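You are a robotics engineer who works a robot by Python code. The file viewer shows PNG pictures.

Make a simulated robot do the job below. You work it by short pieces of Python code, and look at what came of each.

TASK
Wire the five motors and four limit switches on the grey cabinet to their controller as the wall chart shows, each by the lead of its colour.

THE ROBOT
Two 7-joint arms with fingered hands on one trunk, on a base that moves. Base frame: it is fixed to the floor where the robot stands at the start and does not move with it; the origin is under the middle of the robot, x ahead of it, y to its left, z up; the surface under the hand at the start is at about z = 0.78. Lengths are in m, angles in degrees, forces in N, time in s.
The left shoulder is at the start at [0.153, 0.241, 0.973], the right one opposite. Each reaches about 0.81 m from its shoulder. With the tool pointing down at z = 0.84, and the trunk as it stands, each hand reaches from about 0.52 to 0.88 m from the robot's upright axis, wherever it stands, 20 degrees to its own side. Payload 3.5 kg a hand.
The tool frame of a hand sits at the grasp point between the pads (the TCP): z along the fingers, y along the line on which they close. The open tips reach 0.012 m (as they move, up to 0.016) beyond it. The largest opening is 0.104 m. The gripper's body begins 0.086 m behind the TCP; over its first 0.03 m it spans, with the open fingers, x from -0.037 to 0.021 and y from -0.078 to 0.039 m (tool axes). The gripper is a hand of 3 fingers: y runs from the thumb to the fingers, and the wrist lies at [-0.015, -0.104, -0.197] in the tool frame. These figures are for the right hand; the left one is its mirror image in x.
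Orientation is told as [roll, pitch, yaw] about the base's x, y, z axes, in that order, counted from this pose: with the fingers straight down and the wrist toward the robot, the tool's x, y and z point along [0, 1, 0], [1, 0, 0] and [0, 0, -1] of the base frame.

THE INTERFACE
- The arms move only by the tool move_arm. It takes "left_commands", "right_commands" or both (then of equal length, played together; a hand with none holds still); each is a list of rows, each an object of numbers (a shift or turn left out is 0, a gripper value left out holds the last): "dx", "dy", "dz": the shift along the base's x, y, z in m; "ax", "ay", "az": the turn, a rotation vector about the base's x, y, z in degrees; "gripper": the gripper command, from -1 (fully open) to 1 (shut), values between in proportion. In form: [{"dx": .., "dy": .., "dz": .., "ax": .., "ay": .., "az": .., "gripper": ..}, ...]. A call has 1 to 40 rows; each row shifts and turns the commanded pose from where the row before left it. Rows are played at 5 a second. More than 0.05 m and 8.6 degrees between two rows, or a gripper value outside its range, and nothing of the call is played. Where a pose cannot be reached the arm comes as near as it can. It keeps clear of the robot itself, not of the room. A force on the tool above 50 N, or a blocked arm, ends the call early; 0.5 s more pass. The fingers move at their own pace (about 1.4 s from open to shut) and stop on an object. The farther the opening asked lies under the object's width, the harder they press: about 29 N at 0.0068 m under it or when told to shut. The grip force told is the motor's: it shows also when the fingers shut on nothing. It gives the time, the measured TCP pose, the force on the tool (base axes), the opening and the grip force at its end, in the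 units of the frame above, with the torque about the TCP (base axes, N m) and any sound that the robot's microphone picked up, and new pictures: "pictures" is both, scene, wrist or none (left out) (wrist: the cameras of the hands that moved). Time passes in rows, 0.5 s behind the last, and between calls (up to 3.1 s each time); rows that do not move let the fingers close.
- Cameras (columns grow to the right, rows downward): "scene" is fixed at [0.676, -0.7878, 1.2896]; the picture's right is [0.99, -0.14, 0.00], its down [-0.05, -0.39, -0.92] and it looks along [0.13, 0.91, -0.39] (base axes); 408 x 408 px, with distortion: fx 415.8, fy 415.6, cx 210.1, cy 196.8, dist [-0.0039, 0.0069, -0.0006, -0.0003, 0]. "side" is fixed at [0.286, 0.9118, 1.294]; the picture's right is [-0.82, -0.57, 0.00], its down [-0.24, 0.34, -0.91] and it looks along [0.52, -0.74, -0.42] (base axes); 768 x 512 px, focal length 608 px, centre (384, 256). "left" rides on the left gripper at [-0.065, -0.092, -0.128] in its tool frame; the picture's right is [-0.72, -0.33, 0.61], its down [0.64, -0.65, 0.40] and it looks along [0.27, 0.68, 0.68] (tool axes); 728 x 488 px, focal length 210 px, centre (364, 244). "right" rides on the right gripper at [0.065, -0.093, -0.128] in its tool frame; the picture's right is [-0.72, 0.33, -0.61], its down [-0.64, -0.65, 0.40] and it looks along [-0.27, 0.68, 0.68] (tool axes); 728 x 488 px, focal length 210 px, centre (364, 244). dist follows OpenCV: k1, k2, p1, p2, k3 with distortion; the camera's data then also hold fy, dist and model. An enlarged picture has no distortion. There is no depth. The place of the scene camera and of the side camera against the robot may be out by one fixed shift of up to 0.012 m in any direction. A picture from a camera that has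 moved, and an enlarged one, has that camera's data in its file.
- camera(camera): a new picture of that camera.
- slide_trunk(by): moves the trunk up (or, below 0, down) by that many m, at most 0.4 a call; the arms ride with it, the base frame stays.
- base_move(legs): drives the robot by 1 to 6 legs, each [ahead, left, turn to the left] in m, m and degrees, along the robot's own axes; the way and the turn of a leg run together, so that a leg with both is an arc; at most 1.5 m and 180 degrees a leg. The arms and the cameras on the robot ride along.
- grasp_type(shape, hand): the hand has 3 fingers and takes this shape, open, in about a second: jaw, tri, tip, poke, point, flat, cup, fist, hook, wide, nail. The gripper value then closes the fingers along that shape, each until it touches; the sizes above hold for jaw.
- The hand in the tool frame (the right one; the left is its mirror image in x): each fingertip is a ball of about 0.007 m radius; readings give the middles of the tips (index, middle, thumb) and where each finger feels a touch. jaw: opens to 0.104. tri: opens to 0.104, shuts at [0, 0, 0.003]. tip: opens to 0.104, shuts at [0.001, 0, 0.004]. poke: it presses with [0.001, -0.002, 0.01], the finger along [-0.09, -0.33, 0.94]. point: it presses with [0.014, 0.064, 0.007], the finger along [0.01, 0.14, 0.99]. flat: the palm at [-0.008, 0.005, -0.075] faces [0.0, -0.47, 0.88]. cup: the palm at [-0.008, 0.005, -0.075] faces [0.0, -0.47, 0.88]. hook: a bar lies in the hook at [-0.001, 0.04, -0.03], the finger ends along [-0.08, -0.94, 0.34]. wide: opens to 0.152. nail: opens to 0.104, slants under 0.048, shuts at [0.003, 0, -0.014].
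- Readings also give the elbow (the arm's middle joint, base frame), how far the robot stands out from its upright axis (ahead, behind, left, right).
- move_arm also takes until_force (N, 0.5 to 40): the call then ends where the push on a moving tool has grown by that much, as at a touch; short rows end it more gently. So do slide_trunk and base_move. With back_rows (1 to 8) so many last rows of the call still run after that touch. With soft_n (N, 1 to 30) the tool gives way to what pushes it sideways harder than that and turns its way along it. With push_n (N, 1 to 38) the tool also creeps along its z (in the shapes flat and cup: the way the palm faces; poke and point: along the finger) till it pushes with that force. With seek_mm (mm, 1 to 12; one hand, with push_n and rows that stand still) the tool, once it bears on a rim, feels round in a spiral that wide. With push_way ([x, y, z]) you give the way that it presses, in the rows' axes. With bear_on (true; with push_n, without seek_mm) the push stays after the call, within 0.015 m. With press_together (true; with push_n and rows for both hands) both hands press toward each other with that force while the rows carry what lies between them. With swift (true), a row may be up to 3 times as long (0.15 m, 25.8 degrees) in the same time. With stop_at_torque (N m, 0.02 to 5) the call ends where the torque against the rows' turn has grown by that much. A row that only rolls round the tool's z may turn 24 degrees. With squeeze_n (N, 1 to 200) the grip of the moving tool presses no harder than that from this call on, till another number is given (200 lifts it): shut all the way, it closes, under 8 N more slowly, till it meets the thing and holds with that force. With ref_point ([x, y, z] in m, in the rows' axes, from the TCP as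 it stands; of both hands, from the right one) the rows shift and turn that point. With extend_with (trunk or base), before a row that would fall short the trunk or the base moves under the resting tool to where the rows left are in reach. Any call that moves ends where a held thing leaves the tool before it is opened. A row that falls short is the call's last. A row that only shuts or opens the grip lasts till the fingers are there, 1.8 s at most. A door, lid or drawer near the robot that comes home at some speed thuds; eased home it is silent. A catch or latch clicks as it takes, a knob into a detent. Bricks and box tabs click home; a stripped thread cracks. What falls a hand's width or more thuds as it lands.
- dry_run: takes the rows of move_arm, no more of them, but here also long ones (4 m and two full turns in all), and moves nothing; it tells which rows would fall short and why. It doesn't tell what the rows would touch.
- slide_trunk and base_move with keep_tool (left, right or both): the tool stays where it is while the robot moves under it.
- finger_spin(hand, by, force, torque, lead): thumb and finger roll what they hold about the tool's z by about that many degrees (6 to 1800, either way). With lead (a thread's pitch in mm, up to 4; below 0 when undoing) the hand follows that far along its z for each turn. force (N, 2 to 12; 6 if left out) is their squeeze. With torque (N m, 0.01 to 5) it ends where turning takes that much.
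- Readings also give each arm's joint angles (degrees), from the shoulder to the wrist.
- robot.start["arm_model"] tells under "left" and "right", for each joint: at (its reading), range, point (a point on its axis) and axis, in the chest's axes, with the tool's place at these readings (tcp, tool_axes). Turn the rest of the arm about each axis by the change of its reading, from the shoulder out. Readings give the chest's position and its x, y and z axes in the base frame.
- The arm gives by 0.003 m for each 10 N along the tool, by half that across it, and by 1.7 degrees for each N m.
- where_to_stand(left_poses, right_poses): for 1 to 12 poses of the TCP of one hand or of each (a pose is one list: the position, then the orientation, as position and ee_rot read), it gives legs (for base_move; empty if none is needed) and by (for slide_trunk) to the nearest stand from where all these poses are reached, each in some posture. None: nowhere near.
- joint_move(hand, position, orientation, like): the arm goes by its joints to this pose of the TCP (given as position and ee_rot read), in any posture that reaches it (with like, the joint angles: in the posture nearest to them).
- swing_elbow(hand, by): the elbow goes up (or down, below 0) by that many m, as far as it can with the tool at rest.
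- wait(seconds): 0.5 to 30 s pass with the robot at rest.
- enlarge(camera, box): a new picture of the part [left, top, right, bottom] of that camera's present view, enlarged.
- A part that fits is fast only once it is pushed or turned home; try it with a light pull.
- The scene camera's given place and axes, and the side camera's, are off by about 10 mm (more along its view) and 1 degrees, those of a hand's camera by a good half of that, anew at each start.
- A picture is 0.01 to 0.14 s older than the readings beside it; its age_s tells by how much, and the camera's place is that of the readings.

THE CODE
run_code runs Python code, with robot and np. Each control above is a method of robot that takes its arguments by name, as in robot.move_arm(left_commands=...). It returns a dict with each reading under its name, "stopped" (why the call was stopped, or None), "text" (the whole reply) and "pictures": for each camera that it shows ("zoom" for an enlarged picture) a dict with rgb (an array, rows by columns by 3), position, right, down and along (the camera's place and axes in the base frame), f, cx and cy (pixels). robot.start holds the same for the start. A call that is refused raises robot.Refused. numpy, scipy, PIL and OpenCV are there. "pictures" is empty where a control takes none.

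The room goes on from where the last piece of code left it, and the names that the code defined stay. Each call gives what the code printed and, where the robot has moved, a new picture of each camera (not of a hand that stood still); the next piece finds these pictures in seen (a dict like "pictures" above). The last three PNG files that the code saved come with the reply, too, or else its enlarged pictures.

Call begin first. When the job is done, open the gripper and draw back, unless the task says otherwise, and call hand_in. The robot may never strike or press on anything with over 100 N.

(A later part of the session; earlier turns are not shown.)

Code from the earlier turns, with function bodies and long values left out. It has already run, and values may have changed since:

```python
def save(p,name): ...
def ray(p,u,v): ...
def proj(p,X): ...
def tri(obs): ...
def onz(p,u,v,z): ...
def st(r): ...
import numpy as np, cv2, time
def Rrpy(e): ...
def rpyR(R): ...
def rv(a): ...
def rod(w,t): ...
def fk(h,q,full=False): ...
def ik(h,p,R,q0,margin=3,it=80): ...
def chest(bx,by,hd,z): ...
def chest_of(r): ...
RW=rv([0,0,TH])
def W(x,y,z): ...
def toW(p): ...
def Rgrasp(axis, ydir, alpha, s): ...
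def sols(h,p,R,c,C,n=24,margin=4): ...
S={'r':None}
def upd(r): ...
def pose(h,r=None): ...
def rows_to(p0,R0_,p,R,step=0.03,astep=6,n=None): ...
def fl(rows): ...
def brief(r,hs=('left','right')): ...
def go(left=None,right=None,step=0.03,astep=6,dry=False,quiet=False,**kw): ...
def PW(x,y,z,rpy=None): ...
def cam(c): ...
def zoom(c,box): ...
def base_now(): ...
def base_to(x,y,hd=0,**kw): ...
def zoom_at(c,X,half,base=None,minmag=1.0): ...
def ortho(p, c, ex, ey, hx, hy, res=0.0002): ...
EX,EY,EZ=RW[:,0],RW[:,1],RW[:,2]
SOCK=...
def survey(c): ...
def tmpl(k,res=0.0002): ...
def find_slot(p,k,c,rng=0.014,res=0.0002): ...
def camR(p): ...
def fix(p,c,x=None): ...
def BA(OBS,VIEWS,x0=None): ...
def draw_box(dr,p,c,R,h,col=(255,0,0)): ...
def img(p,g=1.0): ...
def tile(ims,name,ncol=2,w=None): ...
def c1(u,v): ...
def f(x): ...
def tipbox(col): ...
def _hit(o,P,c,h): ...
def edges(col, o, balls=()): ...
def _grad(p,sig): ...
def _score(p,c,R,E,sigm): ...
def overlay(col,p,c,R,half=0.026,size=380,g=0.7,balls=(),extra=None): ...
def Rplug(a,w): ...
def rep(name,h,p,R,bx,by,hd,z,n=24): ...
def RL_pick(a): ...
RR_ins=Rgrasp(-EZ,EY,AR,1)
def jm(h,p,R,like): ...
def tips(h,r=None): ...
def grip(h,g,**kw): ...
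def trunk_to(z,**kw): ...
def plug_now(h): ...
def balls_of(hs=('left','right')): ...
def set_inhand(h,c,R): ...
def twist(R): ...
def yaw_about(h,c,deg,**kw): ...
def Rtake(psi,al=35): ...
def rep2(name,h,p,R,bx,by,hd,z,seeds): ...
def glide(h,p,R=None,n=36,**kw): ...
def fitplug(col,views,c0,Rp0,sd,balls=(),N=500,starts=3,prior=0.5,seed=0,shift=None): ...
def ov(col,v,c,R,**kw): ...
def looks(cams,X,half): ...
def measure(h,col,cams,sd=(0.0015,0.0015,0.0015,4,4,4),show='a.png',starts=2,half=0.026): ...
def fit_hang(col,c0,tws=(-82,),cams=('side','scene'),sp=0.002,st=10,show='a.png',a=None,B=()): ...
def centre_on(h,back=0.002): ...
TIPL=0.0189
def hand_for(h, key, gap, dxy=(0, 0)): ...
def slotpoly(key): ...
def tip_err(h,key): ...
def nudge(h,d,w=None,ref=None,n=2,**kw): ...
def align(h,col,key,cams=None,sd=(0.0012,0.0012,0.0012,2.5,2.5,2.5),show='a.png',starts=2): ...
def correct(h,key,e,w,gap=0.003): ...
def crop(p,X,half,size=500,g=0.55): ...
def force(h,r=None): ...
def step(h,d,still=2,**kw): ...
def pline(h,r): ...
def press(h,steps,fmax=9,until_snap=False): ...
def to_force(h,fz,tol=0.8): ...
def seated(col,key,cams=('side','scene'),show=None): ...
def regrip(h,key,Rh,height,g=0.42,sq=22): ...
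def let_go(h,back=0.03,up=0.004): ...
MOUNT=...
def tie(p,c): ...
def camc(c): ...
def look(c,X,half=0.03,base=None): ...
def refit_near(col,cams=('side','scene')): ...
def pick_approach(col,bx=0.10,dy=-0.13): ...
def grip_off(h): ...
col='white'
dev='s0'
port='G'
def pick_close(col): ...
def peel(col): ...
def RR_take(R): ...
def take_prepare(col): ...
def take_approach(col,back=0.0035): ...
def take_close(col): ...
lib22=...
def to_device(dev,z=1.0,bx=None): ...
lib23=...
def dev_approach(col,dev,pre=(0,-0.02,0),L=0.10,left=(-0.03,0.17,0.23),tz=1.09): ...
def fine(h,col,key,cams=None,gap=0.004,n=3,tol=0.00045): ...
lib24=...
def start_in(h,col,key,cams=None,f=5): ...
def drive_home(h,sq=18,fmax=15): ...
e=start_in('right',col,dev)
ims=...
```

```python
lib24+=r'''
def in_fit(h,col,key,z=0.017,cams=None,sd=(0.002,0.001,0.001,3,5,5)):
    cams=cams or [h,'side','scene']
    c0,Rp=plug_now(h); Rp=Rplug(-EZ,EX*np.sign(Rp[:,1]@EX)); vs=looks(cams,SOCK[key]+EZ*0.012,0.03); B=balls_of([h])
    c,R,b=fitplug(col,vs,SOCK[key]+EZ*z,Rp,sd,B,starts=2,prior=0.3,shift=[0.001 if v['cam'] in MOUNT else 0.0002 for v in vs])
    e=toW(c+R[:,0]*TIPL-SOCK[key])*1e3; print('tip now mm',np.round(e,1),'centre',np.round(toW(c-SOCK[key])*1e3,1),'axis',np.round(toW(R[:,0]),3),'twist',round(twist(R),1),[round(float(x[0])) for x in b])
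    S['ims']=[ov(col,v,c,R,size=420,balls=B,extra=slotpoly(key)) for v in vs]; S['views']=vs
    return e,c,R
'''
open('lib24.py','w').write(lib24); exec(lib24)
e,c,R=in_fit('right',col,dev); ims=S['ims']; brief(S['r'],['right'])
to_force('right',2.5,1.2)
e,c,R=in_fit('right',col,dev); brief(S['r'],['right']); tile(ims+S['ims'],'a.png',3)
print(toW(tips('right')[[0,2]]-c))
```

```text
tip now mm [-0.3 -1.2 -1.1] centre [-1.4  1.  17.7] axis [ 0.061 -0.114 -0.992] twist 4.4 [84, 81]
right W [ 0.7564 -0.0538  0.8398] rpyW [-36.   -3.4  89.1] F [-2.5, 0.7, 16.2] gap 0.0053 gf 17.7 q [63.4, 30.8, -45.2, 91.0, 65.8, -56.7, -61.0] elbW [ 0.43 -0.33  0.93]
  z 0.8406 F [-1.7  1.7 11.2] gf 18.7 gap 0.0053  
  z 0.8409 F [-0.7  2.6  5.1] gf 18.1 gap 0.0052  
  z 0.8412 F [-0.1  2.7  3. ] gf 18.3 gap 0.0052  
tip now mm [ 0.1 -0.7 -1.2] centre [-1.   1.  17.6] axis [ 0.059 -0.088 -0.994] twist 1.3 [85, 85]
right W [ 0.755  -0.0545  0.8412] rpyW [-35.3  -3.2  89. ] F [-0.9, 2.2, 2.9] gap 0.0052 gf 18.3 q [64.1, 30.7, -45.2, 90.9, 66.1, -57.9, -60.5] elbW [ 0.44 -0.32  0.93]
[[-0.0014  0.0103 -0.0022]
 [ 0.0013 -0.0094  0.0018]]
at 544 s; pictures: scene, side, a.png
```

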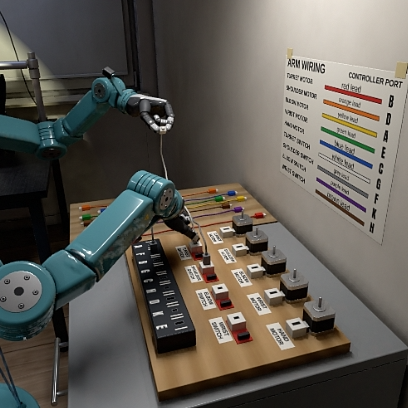

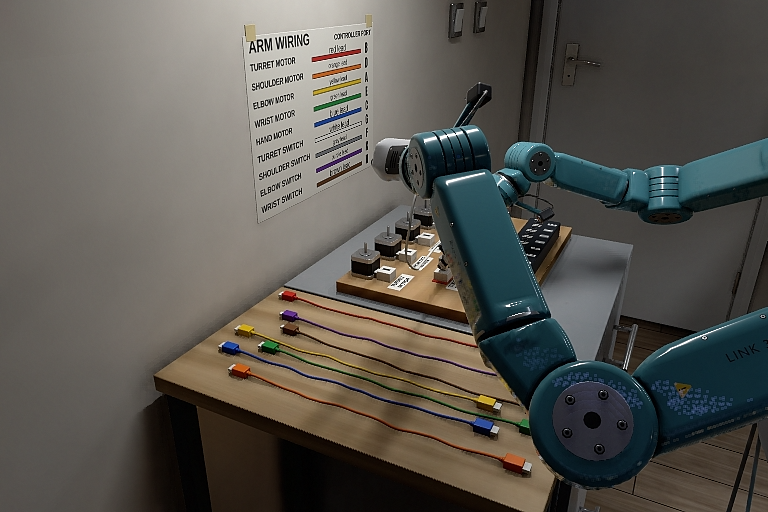

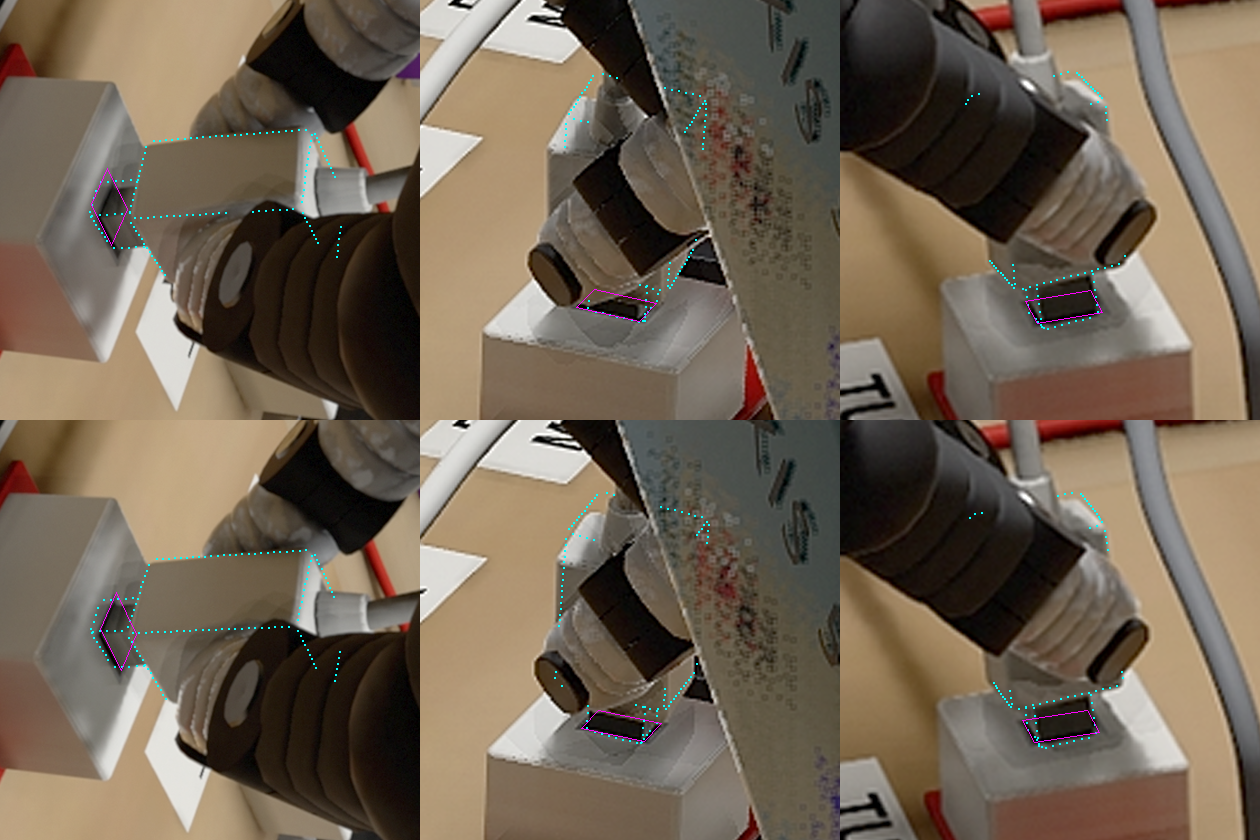

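```python
grip('right',1,squeeze_n=9)
to_force('right',0,1.0)
r=step('right',EZ*0.003); pline('right',r); r=step('right',EZ*0.003); pline('right',r)
print(S['r']['right_fingertips'])
e,w=align('right',col,dev,sd=(0.002,0.002,0.002,4,6,6),starts=3)
```

```text
right tips [[0.0009, 0.0088, 0.0055], [-0.0093, -0.0017, -0.0592], [-0.0023, -0.0119, 0.0025]] gap 0.004 gf 9.8 F [-0.5, 1.7, 3.3] {'left_touch': [[-0.001, 0.007, 0.0037], None, [-0.0012, -0.0085, 0.0032]], 'right_touch': [[0.0006, 0.0051, 0.0054], None, [-0.0022, -0.0075, 0.0033]]}
  z 0.8431 F [-0.7  0.8  2.5] gf 8.8 gap 0.0023  
  z 0.8434 F [-0.4  0.7 -0.2] gf 9.0 gap 0.0022  
  z 0.8468 F [-0.  -0.4  0.4] gf 9.4 gap 0.0021  
  z 0.8485 F [-0.3 -0.   0.2] gf 9.3 gap 0.0021  
[[0.0009, 0.0075, 0.005], [-0.0093, -0.0017, -0.0592], [-0.0019, -0.0134, 0.0028]]
align [94.9, 94.3, 94.1] d [-2.9  0.5  0.2 -2.6 -0.4  1.9] alt [-2.8  0.5  0.  -3.  -0.9  1.7] {'right': (0.82, [-0.6, 0.8, -0.0])} 
   tip err mm [1.11 0.02 3.74] rot fix [ 0.5  1.7 -2.6] inhand [ 1.2 -2.3  5.1] tips [0.0009, 0.0075, 0.005] [-0.0019, -0.0134, 0.0028]
at 548 s; pictures: scene, right, side, a.png
```

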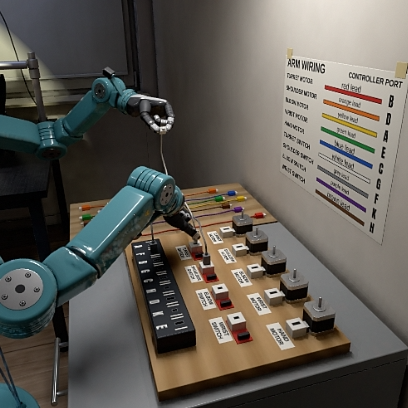

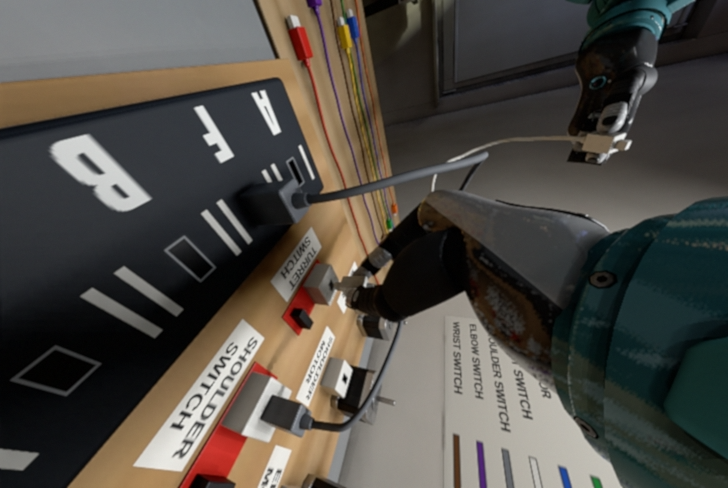

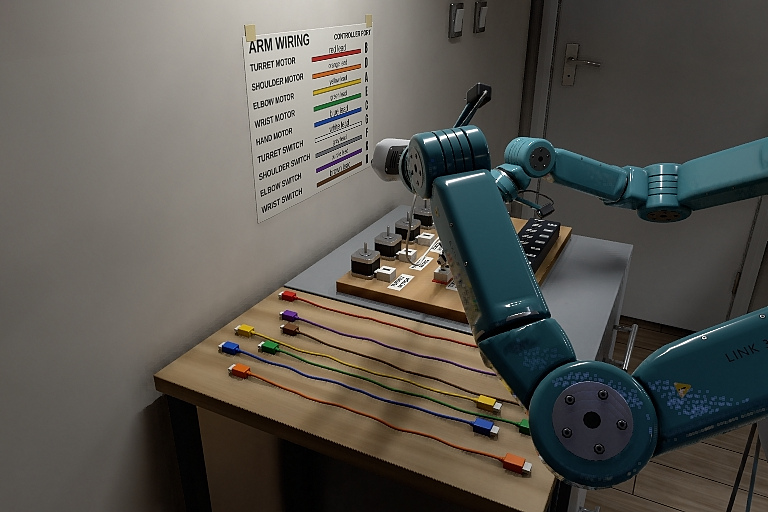

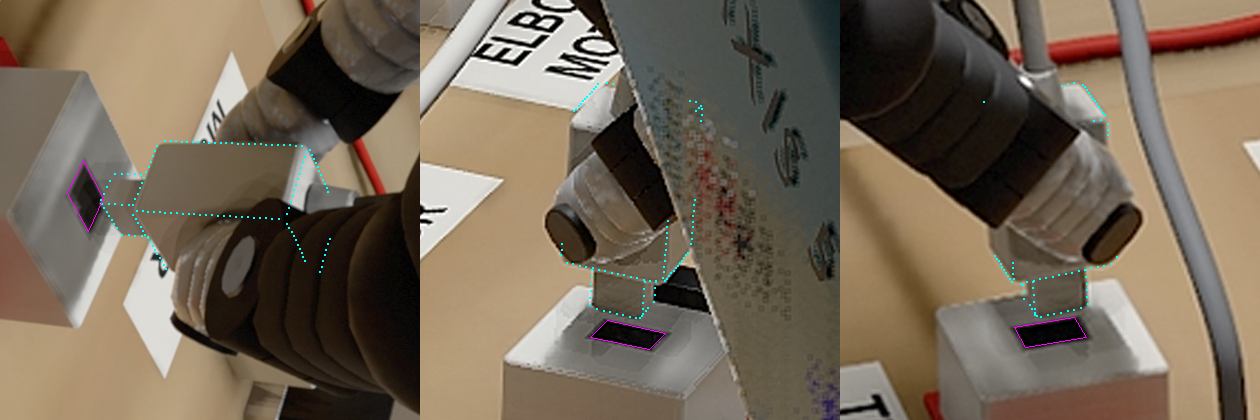

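```python
lib25=r'''
def press_t(h,key,steps,fmax,axis,k=0.4,th0=0.0,until_snap=False):
    # press down; counter-tilt about the slot by k deg per N
    for d in steps:
        want=th0+k*max(force(h)[2]+1.0,0) if force(h)[2]>0.8 else th0
        dth=float(np.clip(want-S['th'],-1.2,1.2)); S['th']+=dth; w=axis*dth
        ref=SOCK[key]-pose(h)[0]
        r=upd(robot.move_arm(**{h+'_commands':fl([dict(dz=-d,ax=w[0],ay=w[1],az=w[2])])+[{},{}]},ref_point=[float(x) for x in ref]))
        if r.get('heard'): S.setdefault('heard',[]).append(r['heard'])
        pline(h,r)
        if force(h)[2]>fmax or (until_snap and r.get('heard')): break
    return r
'''
open('lib25.py','w').write(lib25); exec(lib25)
correct('right',dev,e,w,0.003); step('right',np.zeros(3),1)
ims=fine('right',col,dev,gap=0.003,n=2)
S['th']=0; S['heard']=[]
press_t('right',dev,[0.003,0.002]+[0.0015]*7,6.5,EX,th0=1.0)
e,c,R=in_fit('right',col,dev); tile(ims+S['ims'],'a.png',3)
```

```text
align [99.8, 99.7] d [ 0.4  1.7  0.4 -1.1 -1.2  0.8] alt [ 0.4  1.7  0.4 -1.1 -1.1  0.8] {'right': (0.81, [-0.5, 0.6, -0.2])} 
   tip err mm [0.7  0.07 3.24] rot fix [ 1.2  0.7 -1. ] inhand [ 0.6 -2.1  6.2] tips [0.0009, 0.0075, 0.005] [-0.0019, -0.0134, 0.0028]
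align [98.9, 98.8] d [ 0.6  1.6 -0.2  0.3 -0.2 -0.4] alt [ 0.6  1.6 -0.2  0.3 -0.2 -0.4] {'right': (0.78, [-0.5, -0.0, -0.8])} 
   tip err mm [-0.23 -1.11  3.14] rot fix [ 0.4 -0.3  0.1] inhand [ 0.5 -2.   8. ] tips [0.0009, 0.0075, 0.005] [-0.0019, -0.0134, 0.0028]
  z 0.8447 F [-0.5  0.7  0.2] gf 9.0 gap 0.0008  
  z 0.8454 F [-0.1  0.6  2.5] gf 8.9 gap 0.0008  
  z 0.8435 F [-0.4  0.1  4.1] gf 9.1 gap 0.0008  
  z 0.8427 F [-0.7  0.4  5.4] gf 8.7 gap 0.0008  
  z 0.8415 F [-0.   0.1  6.6] gf 8.9 gap 0.0005  
tip now mm [ 0.4  0.7 -1.8] centre [-0.  -0.2 17. ] axis [ 0.022  0.048 -0.999] twist 3.6 [71, 70]
at 555 s; pictures: scene, right, side, a.png
```

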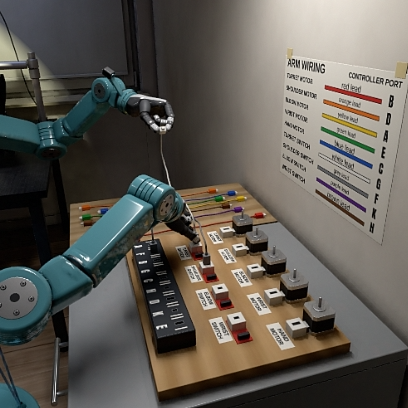

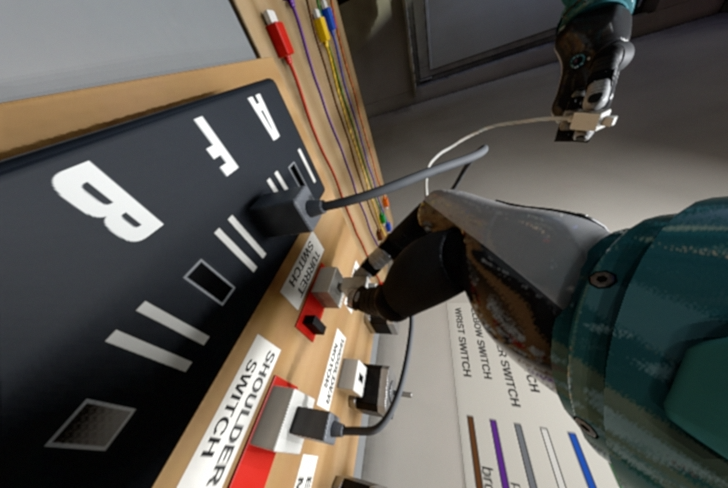

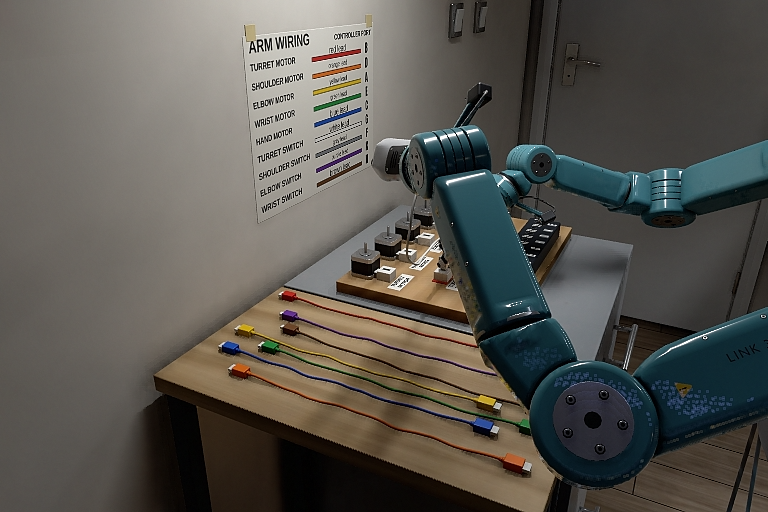

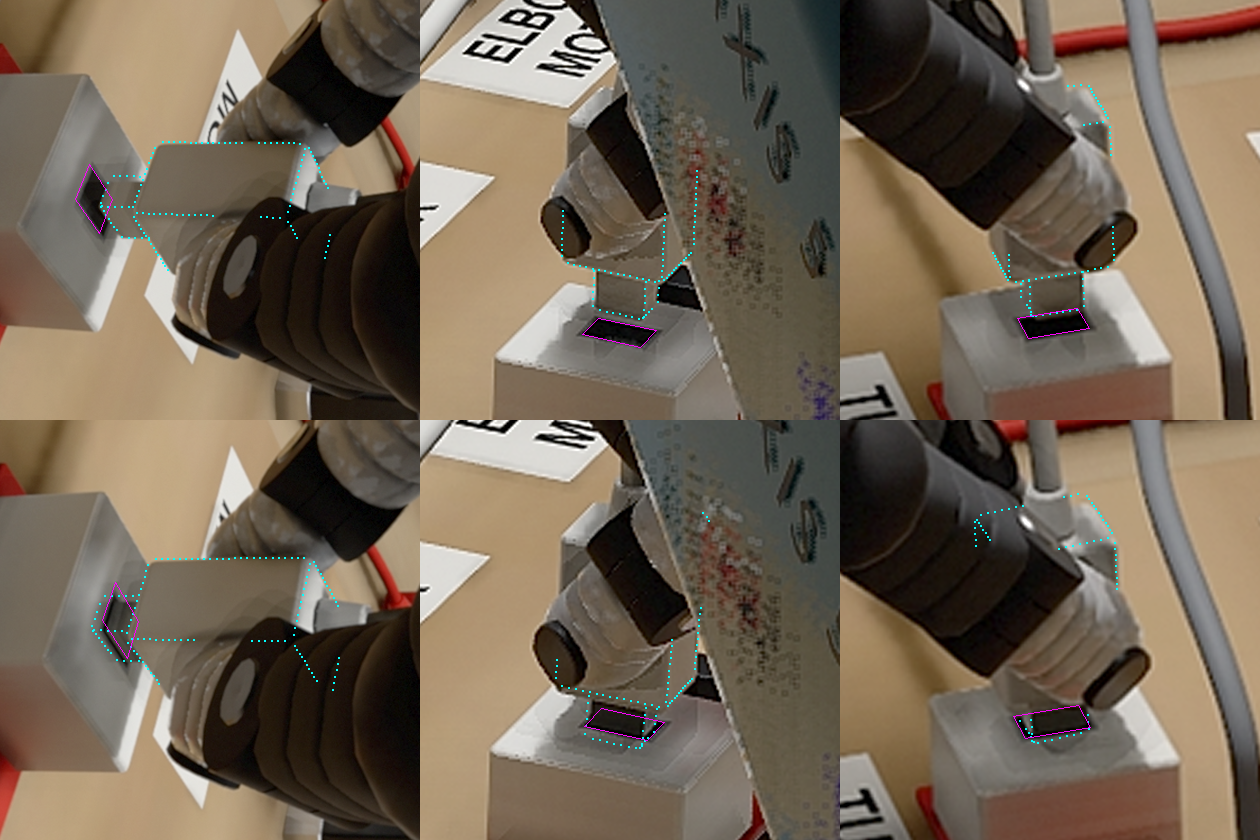

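```python
z0=S['r']['right_position'][2]
for i in range(4):
    r=step('right',-EZ*0.0015); pline('right',r)
    if force('right')[2]>10 or z0-r['right_position'][2]>0.004: break
e,c,R=in_fit('right',col,dev,z=0.015,sd=(0.003,0.001,0.001,3,4,4)); tile([crop(v,SOCK[dev]+EZ*0.012,0.022,420) for v in S['views']]+S['ims'],'a.png',3)
```

```text
z 0.841 F [-0.5  0.2  6.8] gf 9.0 gap 0.0005  
  z 0.8407 F [-0.9 -0.1  7.7] gf 9.2 gap 0.0005  
  z 0.8402 F [-0.4  0.   9.4] gf 9.1 gap 0.0005  
  z 0.8389 F [-1.6 -0.  10.1] gf 9.0 gap 0.0005  
tip now mm [ 0.2 -0.9 -3.6] centre [ 0.9  0.4 15.2] axis [-0.034 -0.069 -0.997] twist 2.7 [72, 64]
at 558 s; pictures: scene, side, a.png
```

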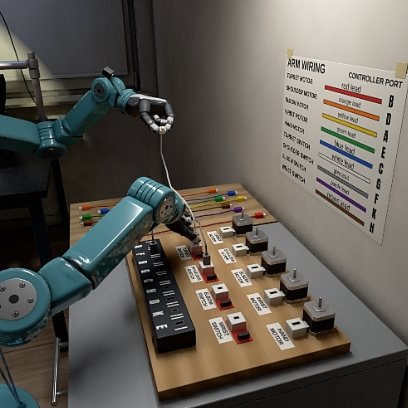

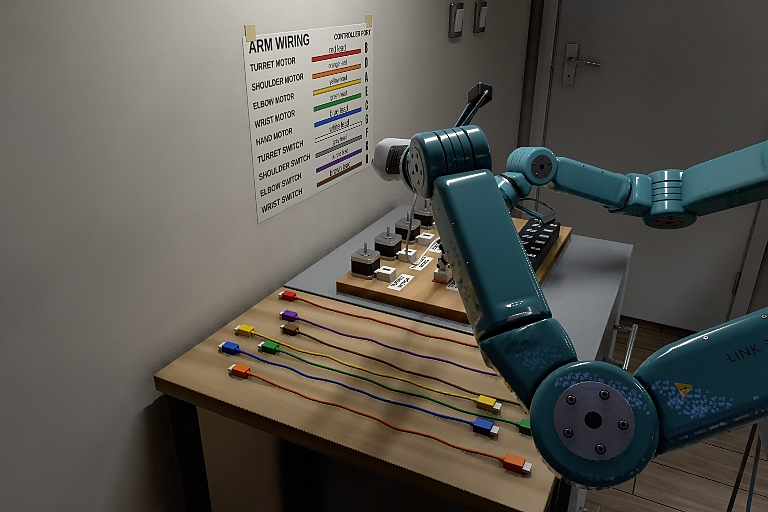

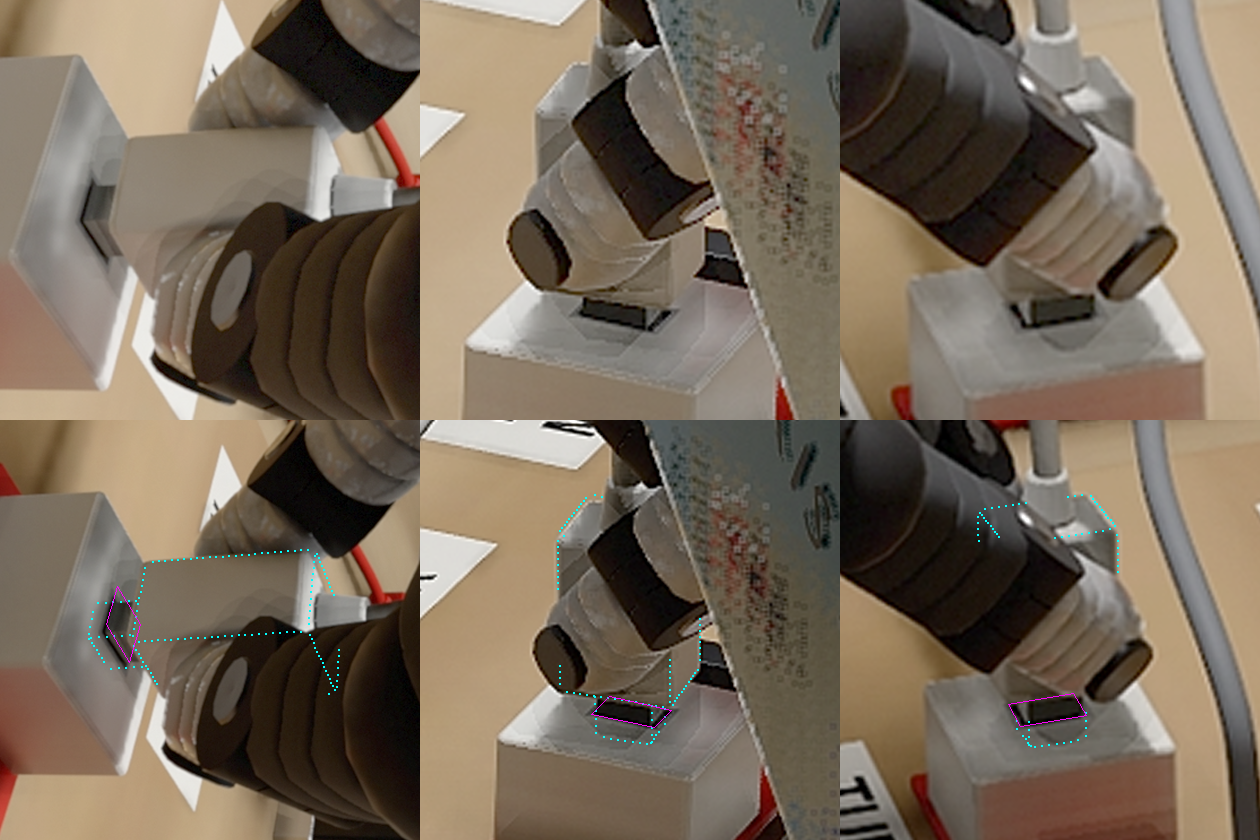

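```python
grip('right',1,squeeze_n=15)
press_t('right',dev,[0.0015]*8,15,EX,th0=1.0,until_snap=True)
print(S['heard'],S['th'])
e,c,R=in_fit('right',col,dev,z=0.012,sd=(0.003,0.001,0.001,3,4,4)); tile([crop(v,SOCK[dev]+EZ*0.012,0.022,420) for v in S['views']]+S['ims'],'a.png',3)
```

```text
right tips [[0.0009, 0.0075, 0.005], [-0.0093, -0.0017, -0.0592], [-0.0046, -0.0123, 0.0035]] gap 0.0004 gf 14.8 F [-0.7, 0.0, 10.1] {'left_touch': [[-0.0011, 0.0068, 0.0036], None, [-0.0009, -0.0076, 0.0036]], 'right_touch': [[-0.0002, 0.004, 0.0057], None, [-0.0025, -0.0069, 0.0032]]}
  z 0.8387 F [-0.7  0.4 12.2] gf 15.3 gap 0.0007  
  z 0.8363 F [-0.6  0.6  9.5] gf 14.4 gap 0.0011 snap 
['snap'] 5.956
tip now mm [ 0.  -0.3 -7.3] centre [ 0.8 -0.1 11.6] axis [-0.043 -0.014 -0.999] twist 3.5 [76, 76]
at 560 s; pictures: scene, right, side, a.png
```

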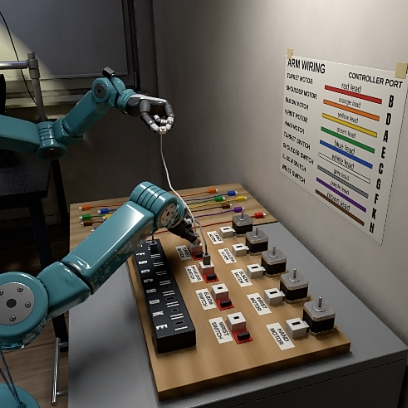

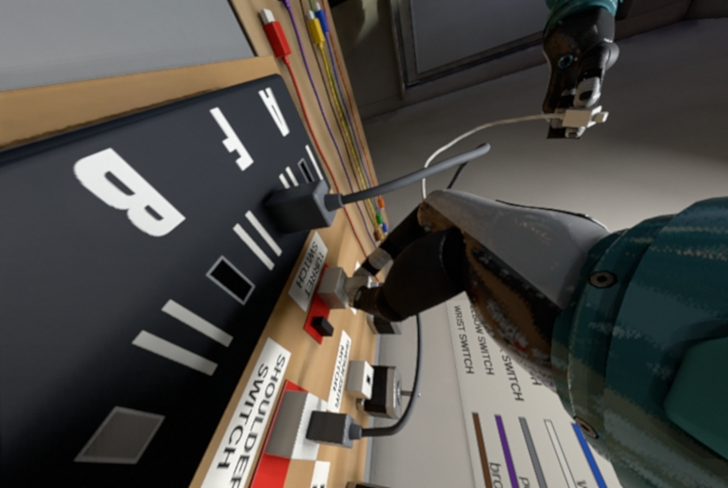

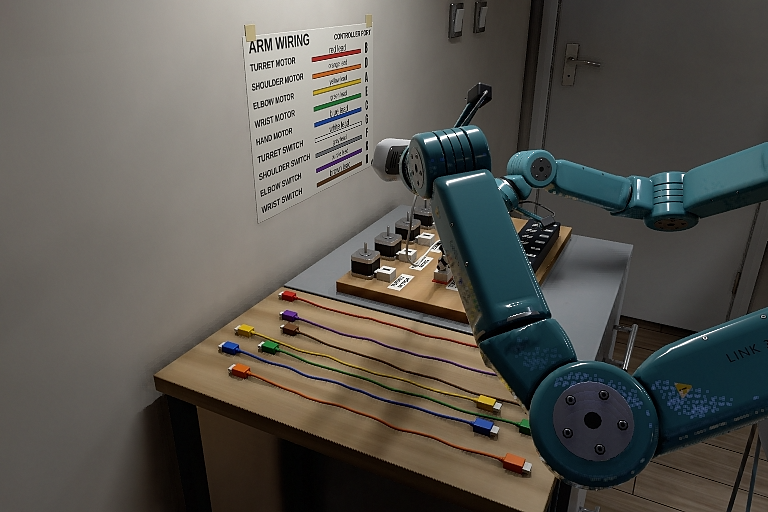

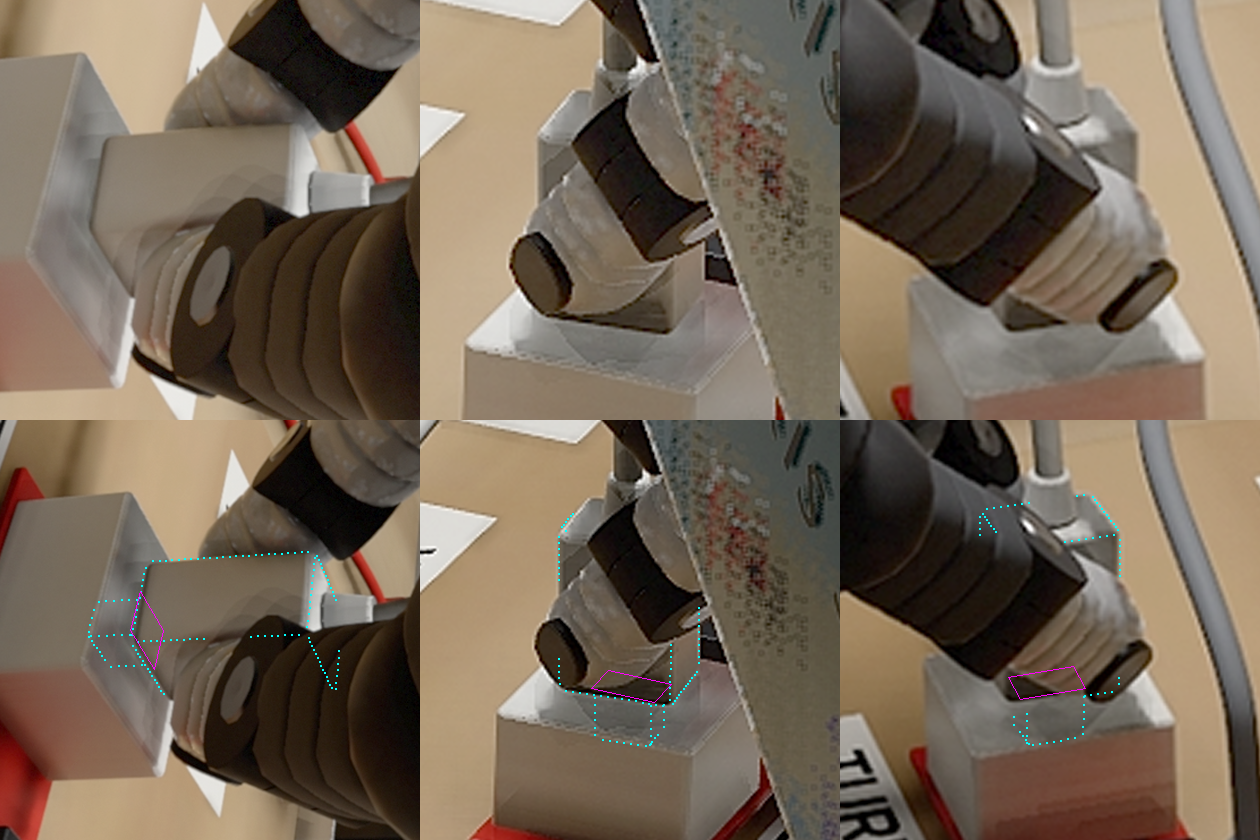

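```python
lib25+=r'''
def unload_t(h,key,axis,f=4.0,k=0.4):
    for i in range(5):
        e=force(h)[2]-f
        if e<1.2: break
        d=min(e/1700,0.004); dth=-min(k*d*1700,S['th']) if S['th']>0 else 0; S['th']+=dth; w=axis*dth
        r=upd(robot.move_arm(**{h+'_commands':fl([dict(dz=d,ax=w[0],ay=w[1],az=w[2])])+[{},{}]},ref_point=[float(x) for x in SOCK[key]-pose(h)[0]])); pline(h,r)
def release(h,key,axis,back=0.10,pre=(0,0,0),g=0.45):
    unload_t(h,key,axis)
    grip(h,g); p,R=pose(h); nudge(h,EZ*0.004)
    nudge(h,-R[:,2]*0.03,n=4)
    d=-R[:,2]*(back-0.03)+RW@np.array(pre)
    r=nudge(h,d,n=10,until_force=2.5); brief(r,[h])
'''
open('lib25.py','w').write(lib25); exec(lib25)
press_t('right',dev,[0.0015]*3,12.5,EX,th0=1.0)
release('right',dev,EX,pre=(0,-0.02,0))
go(right=(pose('right')[0]+EZ*0.06-EY*0.05,None),step=0.012,until_force=2.5)
tile(seated(col,dev,('right','scene','side')),'a.png',3)
```

```text
z 0.8346 F [-2.   0.1 10.6] gf 14.5 gap 0.0012  
  z 0.8345 F [-2.4 -0.  12.1] gf 15.6 gap 0.0008  
  z 0.8343 F [-2.5 -0.6 13.2] gf 15.2 gap 0.0008  
  z 0.8347 F [-0.9 -1.3 10.1] gf 15.5 gap 0.0007  
  z 0.8352 F [-0.5 -0.1  6.2] gf 15.3 gap 0.0007  
  z 0.8355 F [-0.8  0.6  4.1] gf 14.8 gap 0.0007  
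right tips [[-0.0002, 0.0205, 0.0039], [-0.0092, -0.004, -0.0484], [-0.0001, -0.0225, 0.0037]] gap 0.0275 gf 0.0 F [0.5, 1.3, 0.0] {'left_touch': [[-0.0006, 0.0062, 0.0045], None, [-0.0011, -0.0078, 0.003]]}
right W [ 0.7008 -0.0795  0.9231] rpyW [-33.2  -5.   85.5] F [0.6, 0.2, -0.8] gap 0.0275 gf 0.0 q [66.0, 39.1, -39.5, 108.9, 68.1, -67.8, -44.3] elbW [ 0.42 -0.37  0.96]
right W [ 0.7016 -0.1285  0.982 ] rpyW [-33.1  -4.9  85.5] F [0.0, 0.4, -0.2] gap 0.0275 gf 0.2 q [71.8, 44.2, -33.8, 107.0, 78.6, -74.0, -47.9] elbW [ 0.42 -0.39  0.99]
seat white s0 centre-socket mm [ 0.27 -0.21 10.69] proud -0.21 rot [-1.9  0.5 -0.1] score 167
at 575 s; pictures: scene, right, side, a.png
```

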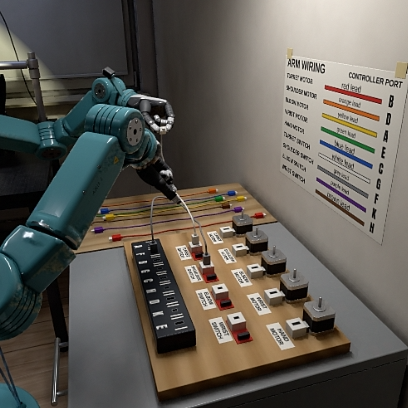

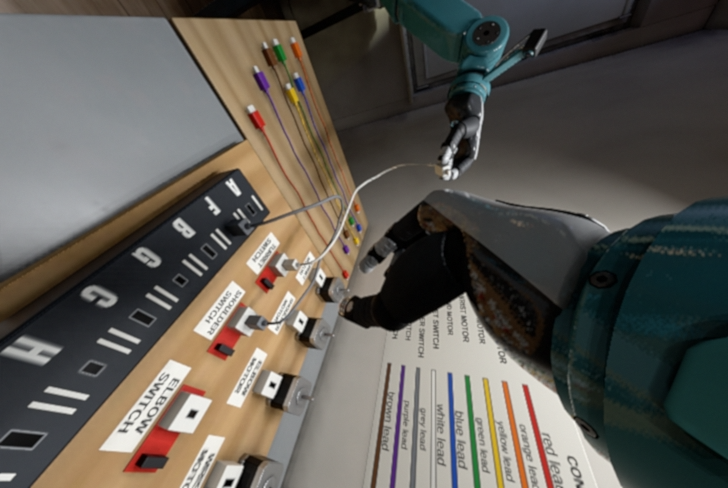

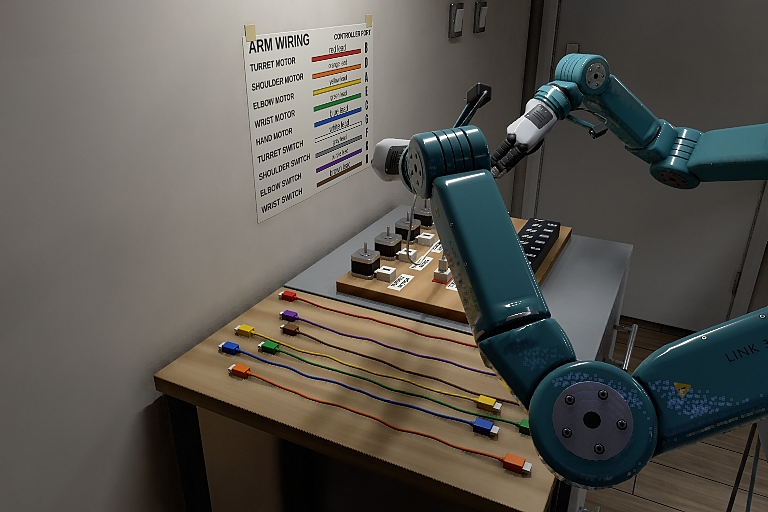

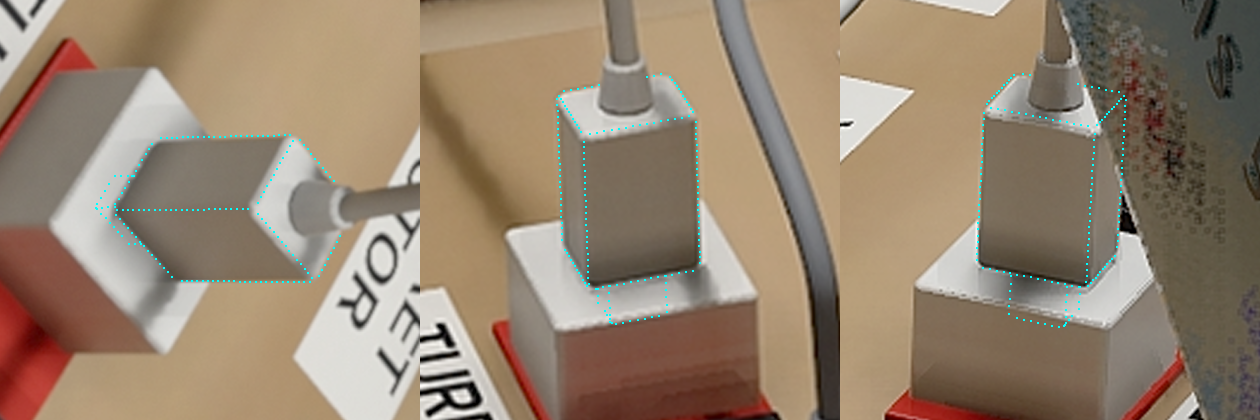

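```python
lib26=r'''
def park_right():
    bx,by,_=base_now(); p=toW(pose('right')[0])
    go(right=(W(max(p[0]-0.05,0.55),p[1]-0.05,max(p[2],1.08)),RR_ins),step=0.02,quiet=True,until_force=3)
    go(right=(W(bx+0.40,by-0.33,1.21),RR_ins),step=0.03)
def to_port(col,dev,port,dy=-0.18,z=1.03,x=0.68):
    d=toW(SOCK[port]); dv=toW(SOCK[dev]); bx,by,_=base_now()
    y=0.65*d[1]+0.35*dv[1]+0.02; x=max(x,0.659+0.3*(dv[0]-0.659))
    p=toW(pose('left')[0]); mid=max(y,by-0.10)
    go(left=PW(x,mid,z,[-35,0,0]),step=0.012,astep=4,quiet=True)
    if mid>y+0.005:
        base_to(0.11,max(by-(mid-y)-0.05,d[1]+dy),keep_tool='left'); go(left=PW(x,y,z,[-35,0,0]),step=0.012,quiet=True)
    base_to(0.11,d[1]+dy,keep_tool='left')
    go(left=PW(x-0.01,0.5*(y+d[1]),z-0.02,[10,0,0]),step=0.012,astep=4,quiet=True)
    r=upd(robot.swing_elbow(hand='left',by=float(max(0.0,1.26-S['r']['left_elbow'][2])))); brief(r,['left'])
def port_hover(col,port,gap=0.07):
    go(left=hand_for('left',port,gap),step=0.01,astep=4)
    ims=measure('left',col,['left','side','scene'],sd=(0.0012,0.001,0.0012,3,4,3),show=None); print('grip off',grip_off('left'))
    return ims
'''
open('lib26.py','w').write(lib26); exec(lib26)
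park_right(); to_port(col,dev,port); tile(port_hover(col,port),'a.png',3)
```

```text
right W [ 0.5034 -0.2815  1.2107] rpyW [-35.   -0.1  90. ] F [-0.2, -0.1, -0.3] gap 0.0275 gf 0.1 q [106.9, 67.8, -22.6, 104.5, 119.9, -106.2, -45.2] elbW [ 0.34 -0.46  1.12]
base [ 0.1091 -0.0461  0.3   ] None
base [ 0.1112 -0.3354  0.5   ] None
left W [ 0.6789 -0.1297  1.0082] rpyW [9.9 0.1 0. ] F [0.3, -0.3, 0.0] gap 0.0099 gf 4.2 q [148.8, 36.7, -125.0, 109.5, 83.2, -66.6, 66.9] elbW [0.41 0.07 1.26]
left W [ 0.6565 -0.1631  0.9309] rpyW [55.1 -2.6 -1.8] F [0.5, -0.2, -0.3] gap 0.0099 gf 3.6 q [132.2, 3.4, -129.1, 105.7, 67.9, -98.2, 76.7] elbW [ 0.49 -0.1   1.22]
fit [131.5, 131.5] d [ 0.3  0.1 -1.2  0.8  0.8  0.2] alt [ 0.3  0.1 -1.2  0.8  0.8  0.1] inhand mm [-0.1  0.1 10.1] alpha -54.4 ay -2.4 shifts {'side': [0.3, 0.1, -0.2], 'scene': [0.4, -0.2, -0.3]}
grip off [-3.5 -1.5  5.8]
at 605 s; pictures: scene, right, left, side, a.png
```

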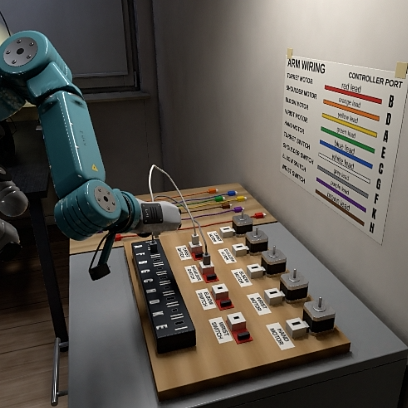

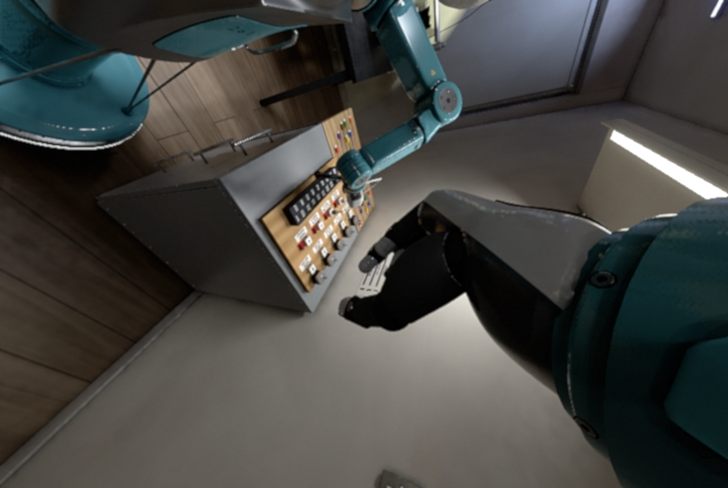

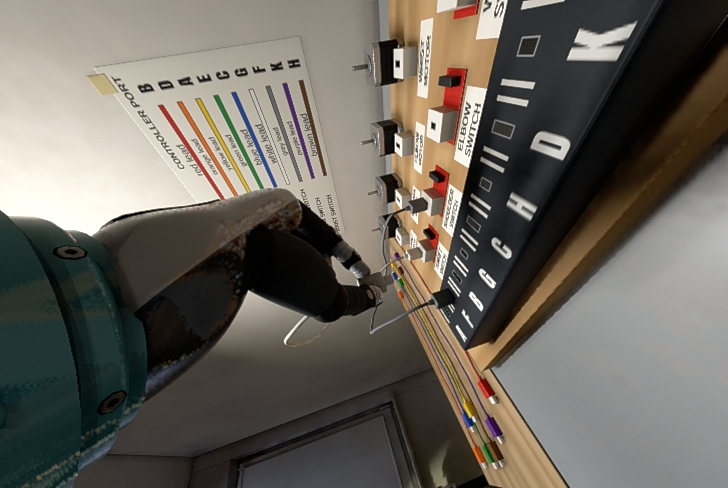

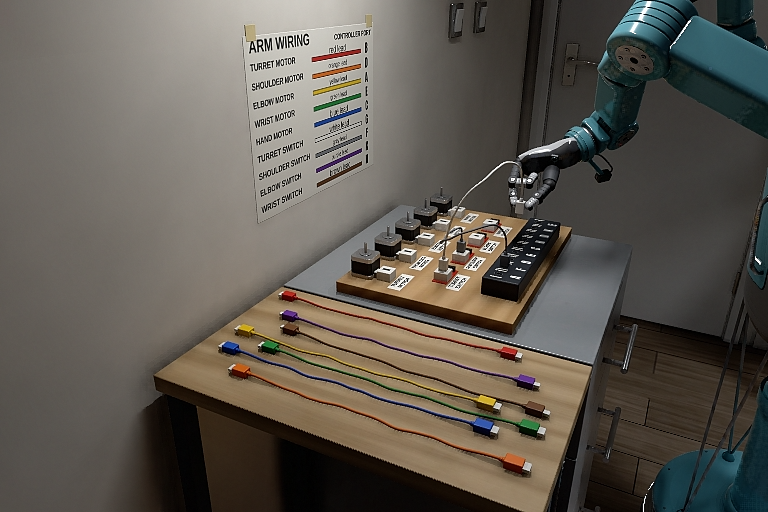

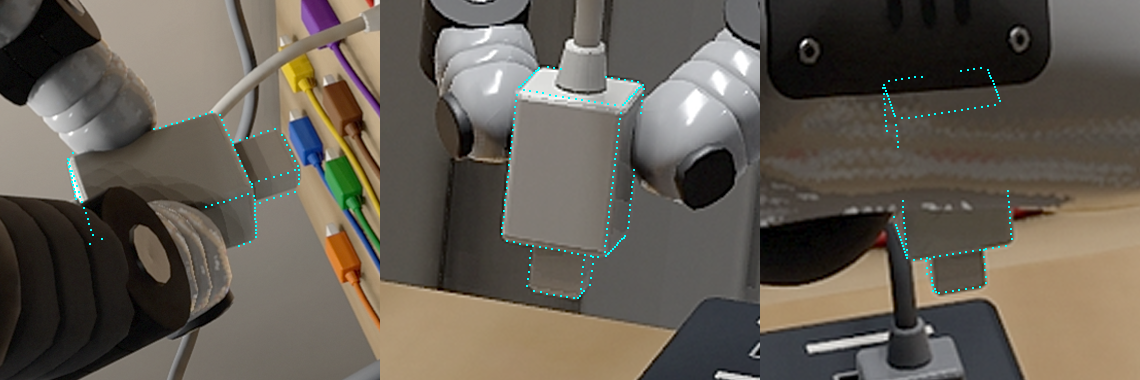

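```python
go(left=hand_for('left',port,0.007),step=0.009)
ims=fine('left',col,port,cams=['left','side'],gap=0.004,n=2,tol=0.0006); tile(ims,'a.png',3); print(grip_off('left'))
```

```text
left W [ 0.6601 -0.1652  0.8685] rpyW [54.6 -2.4 -1.2] F [0.3, 0.5, -0.3] gap 0.0099 gf 3.9 q [123.6, 2.3, -130.5, 102.6, 62.6, -99.4, 80.6] elbW [ 0.51 -0.11  1.17]
align [93.3, 92.0] d [ 0.  -0.1 -0.  -1.2  1.6  0.6] alt [ 0.  -0.   0.3 -2.4  2.7  0.4] {'left': (0.95, [-0.5, 0.3, -0.0])} 
   tip err mm [1.19 1.48 6.76] rot fix [-1.8  0.6 -1. ] inhand [ 0.  -0.6 10.4] tips [-0.0005, 0.012, 0.0035] [-0.0008, -0.0144, 0.0031]
align [91.0, 90.9] d [-0.3  0.1  0.7 -0.5 -0.7  0.1] alt [-0.2  0.2  0.7 -0.8 -0.9  0.2] {'left': (0.89, [-0.5, 0.4, 0.1])} 
   tip err mm [-0.21 -1.47  4.53] rot fix [ 0.4  0.3 -0.7] inhand [ 0.2 -0.9  9.9] tips [-0.0005, 0.012, 0.0035] [-0.0008, -0.0144, 0.0031]
[-3.2 -0.6  5.8]
at 609 s; pictures: scene, left, side, a.png
```

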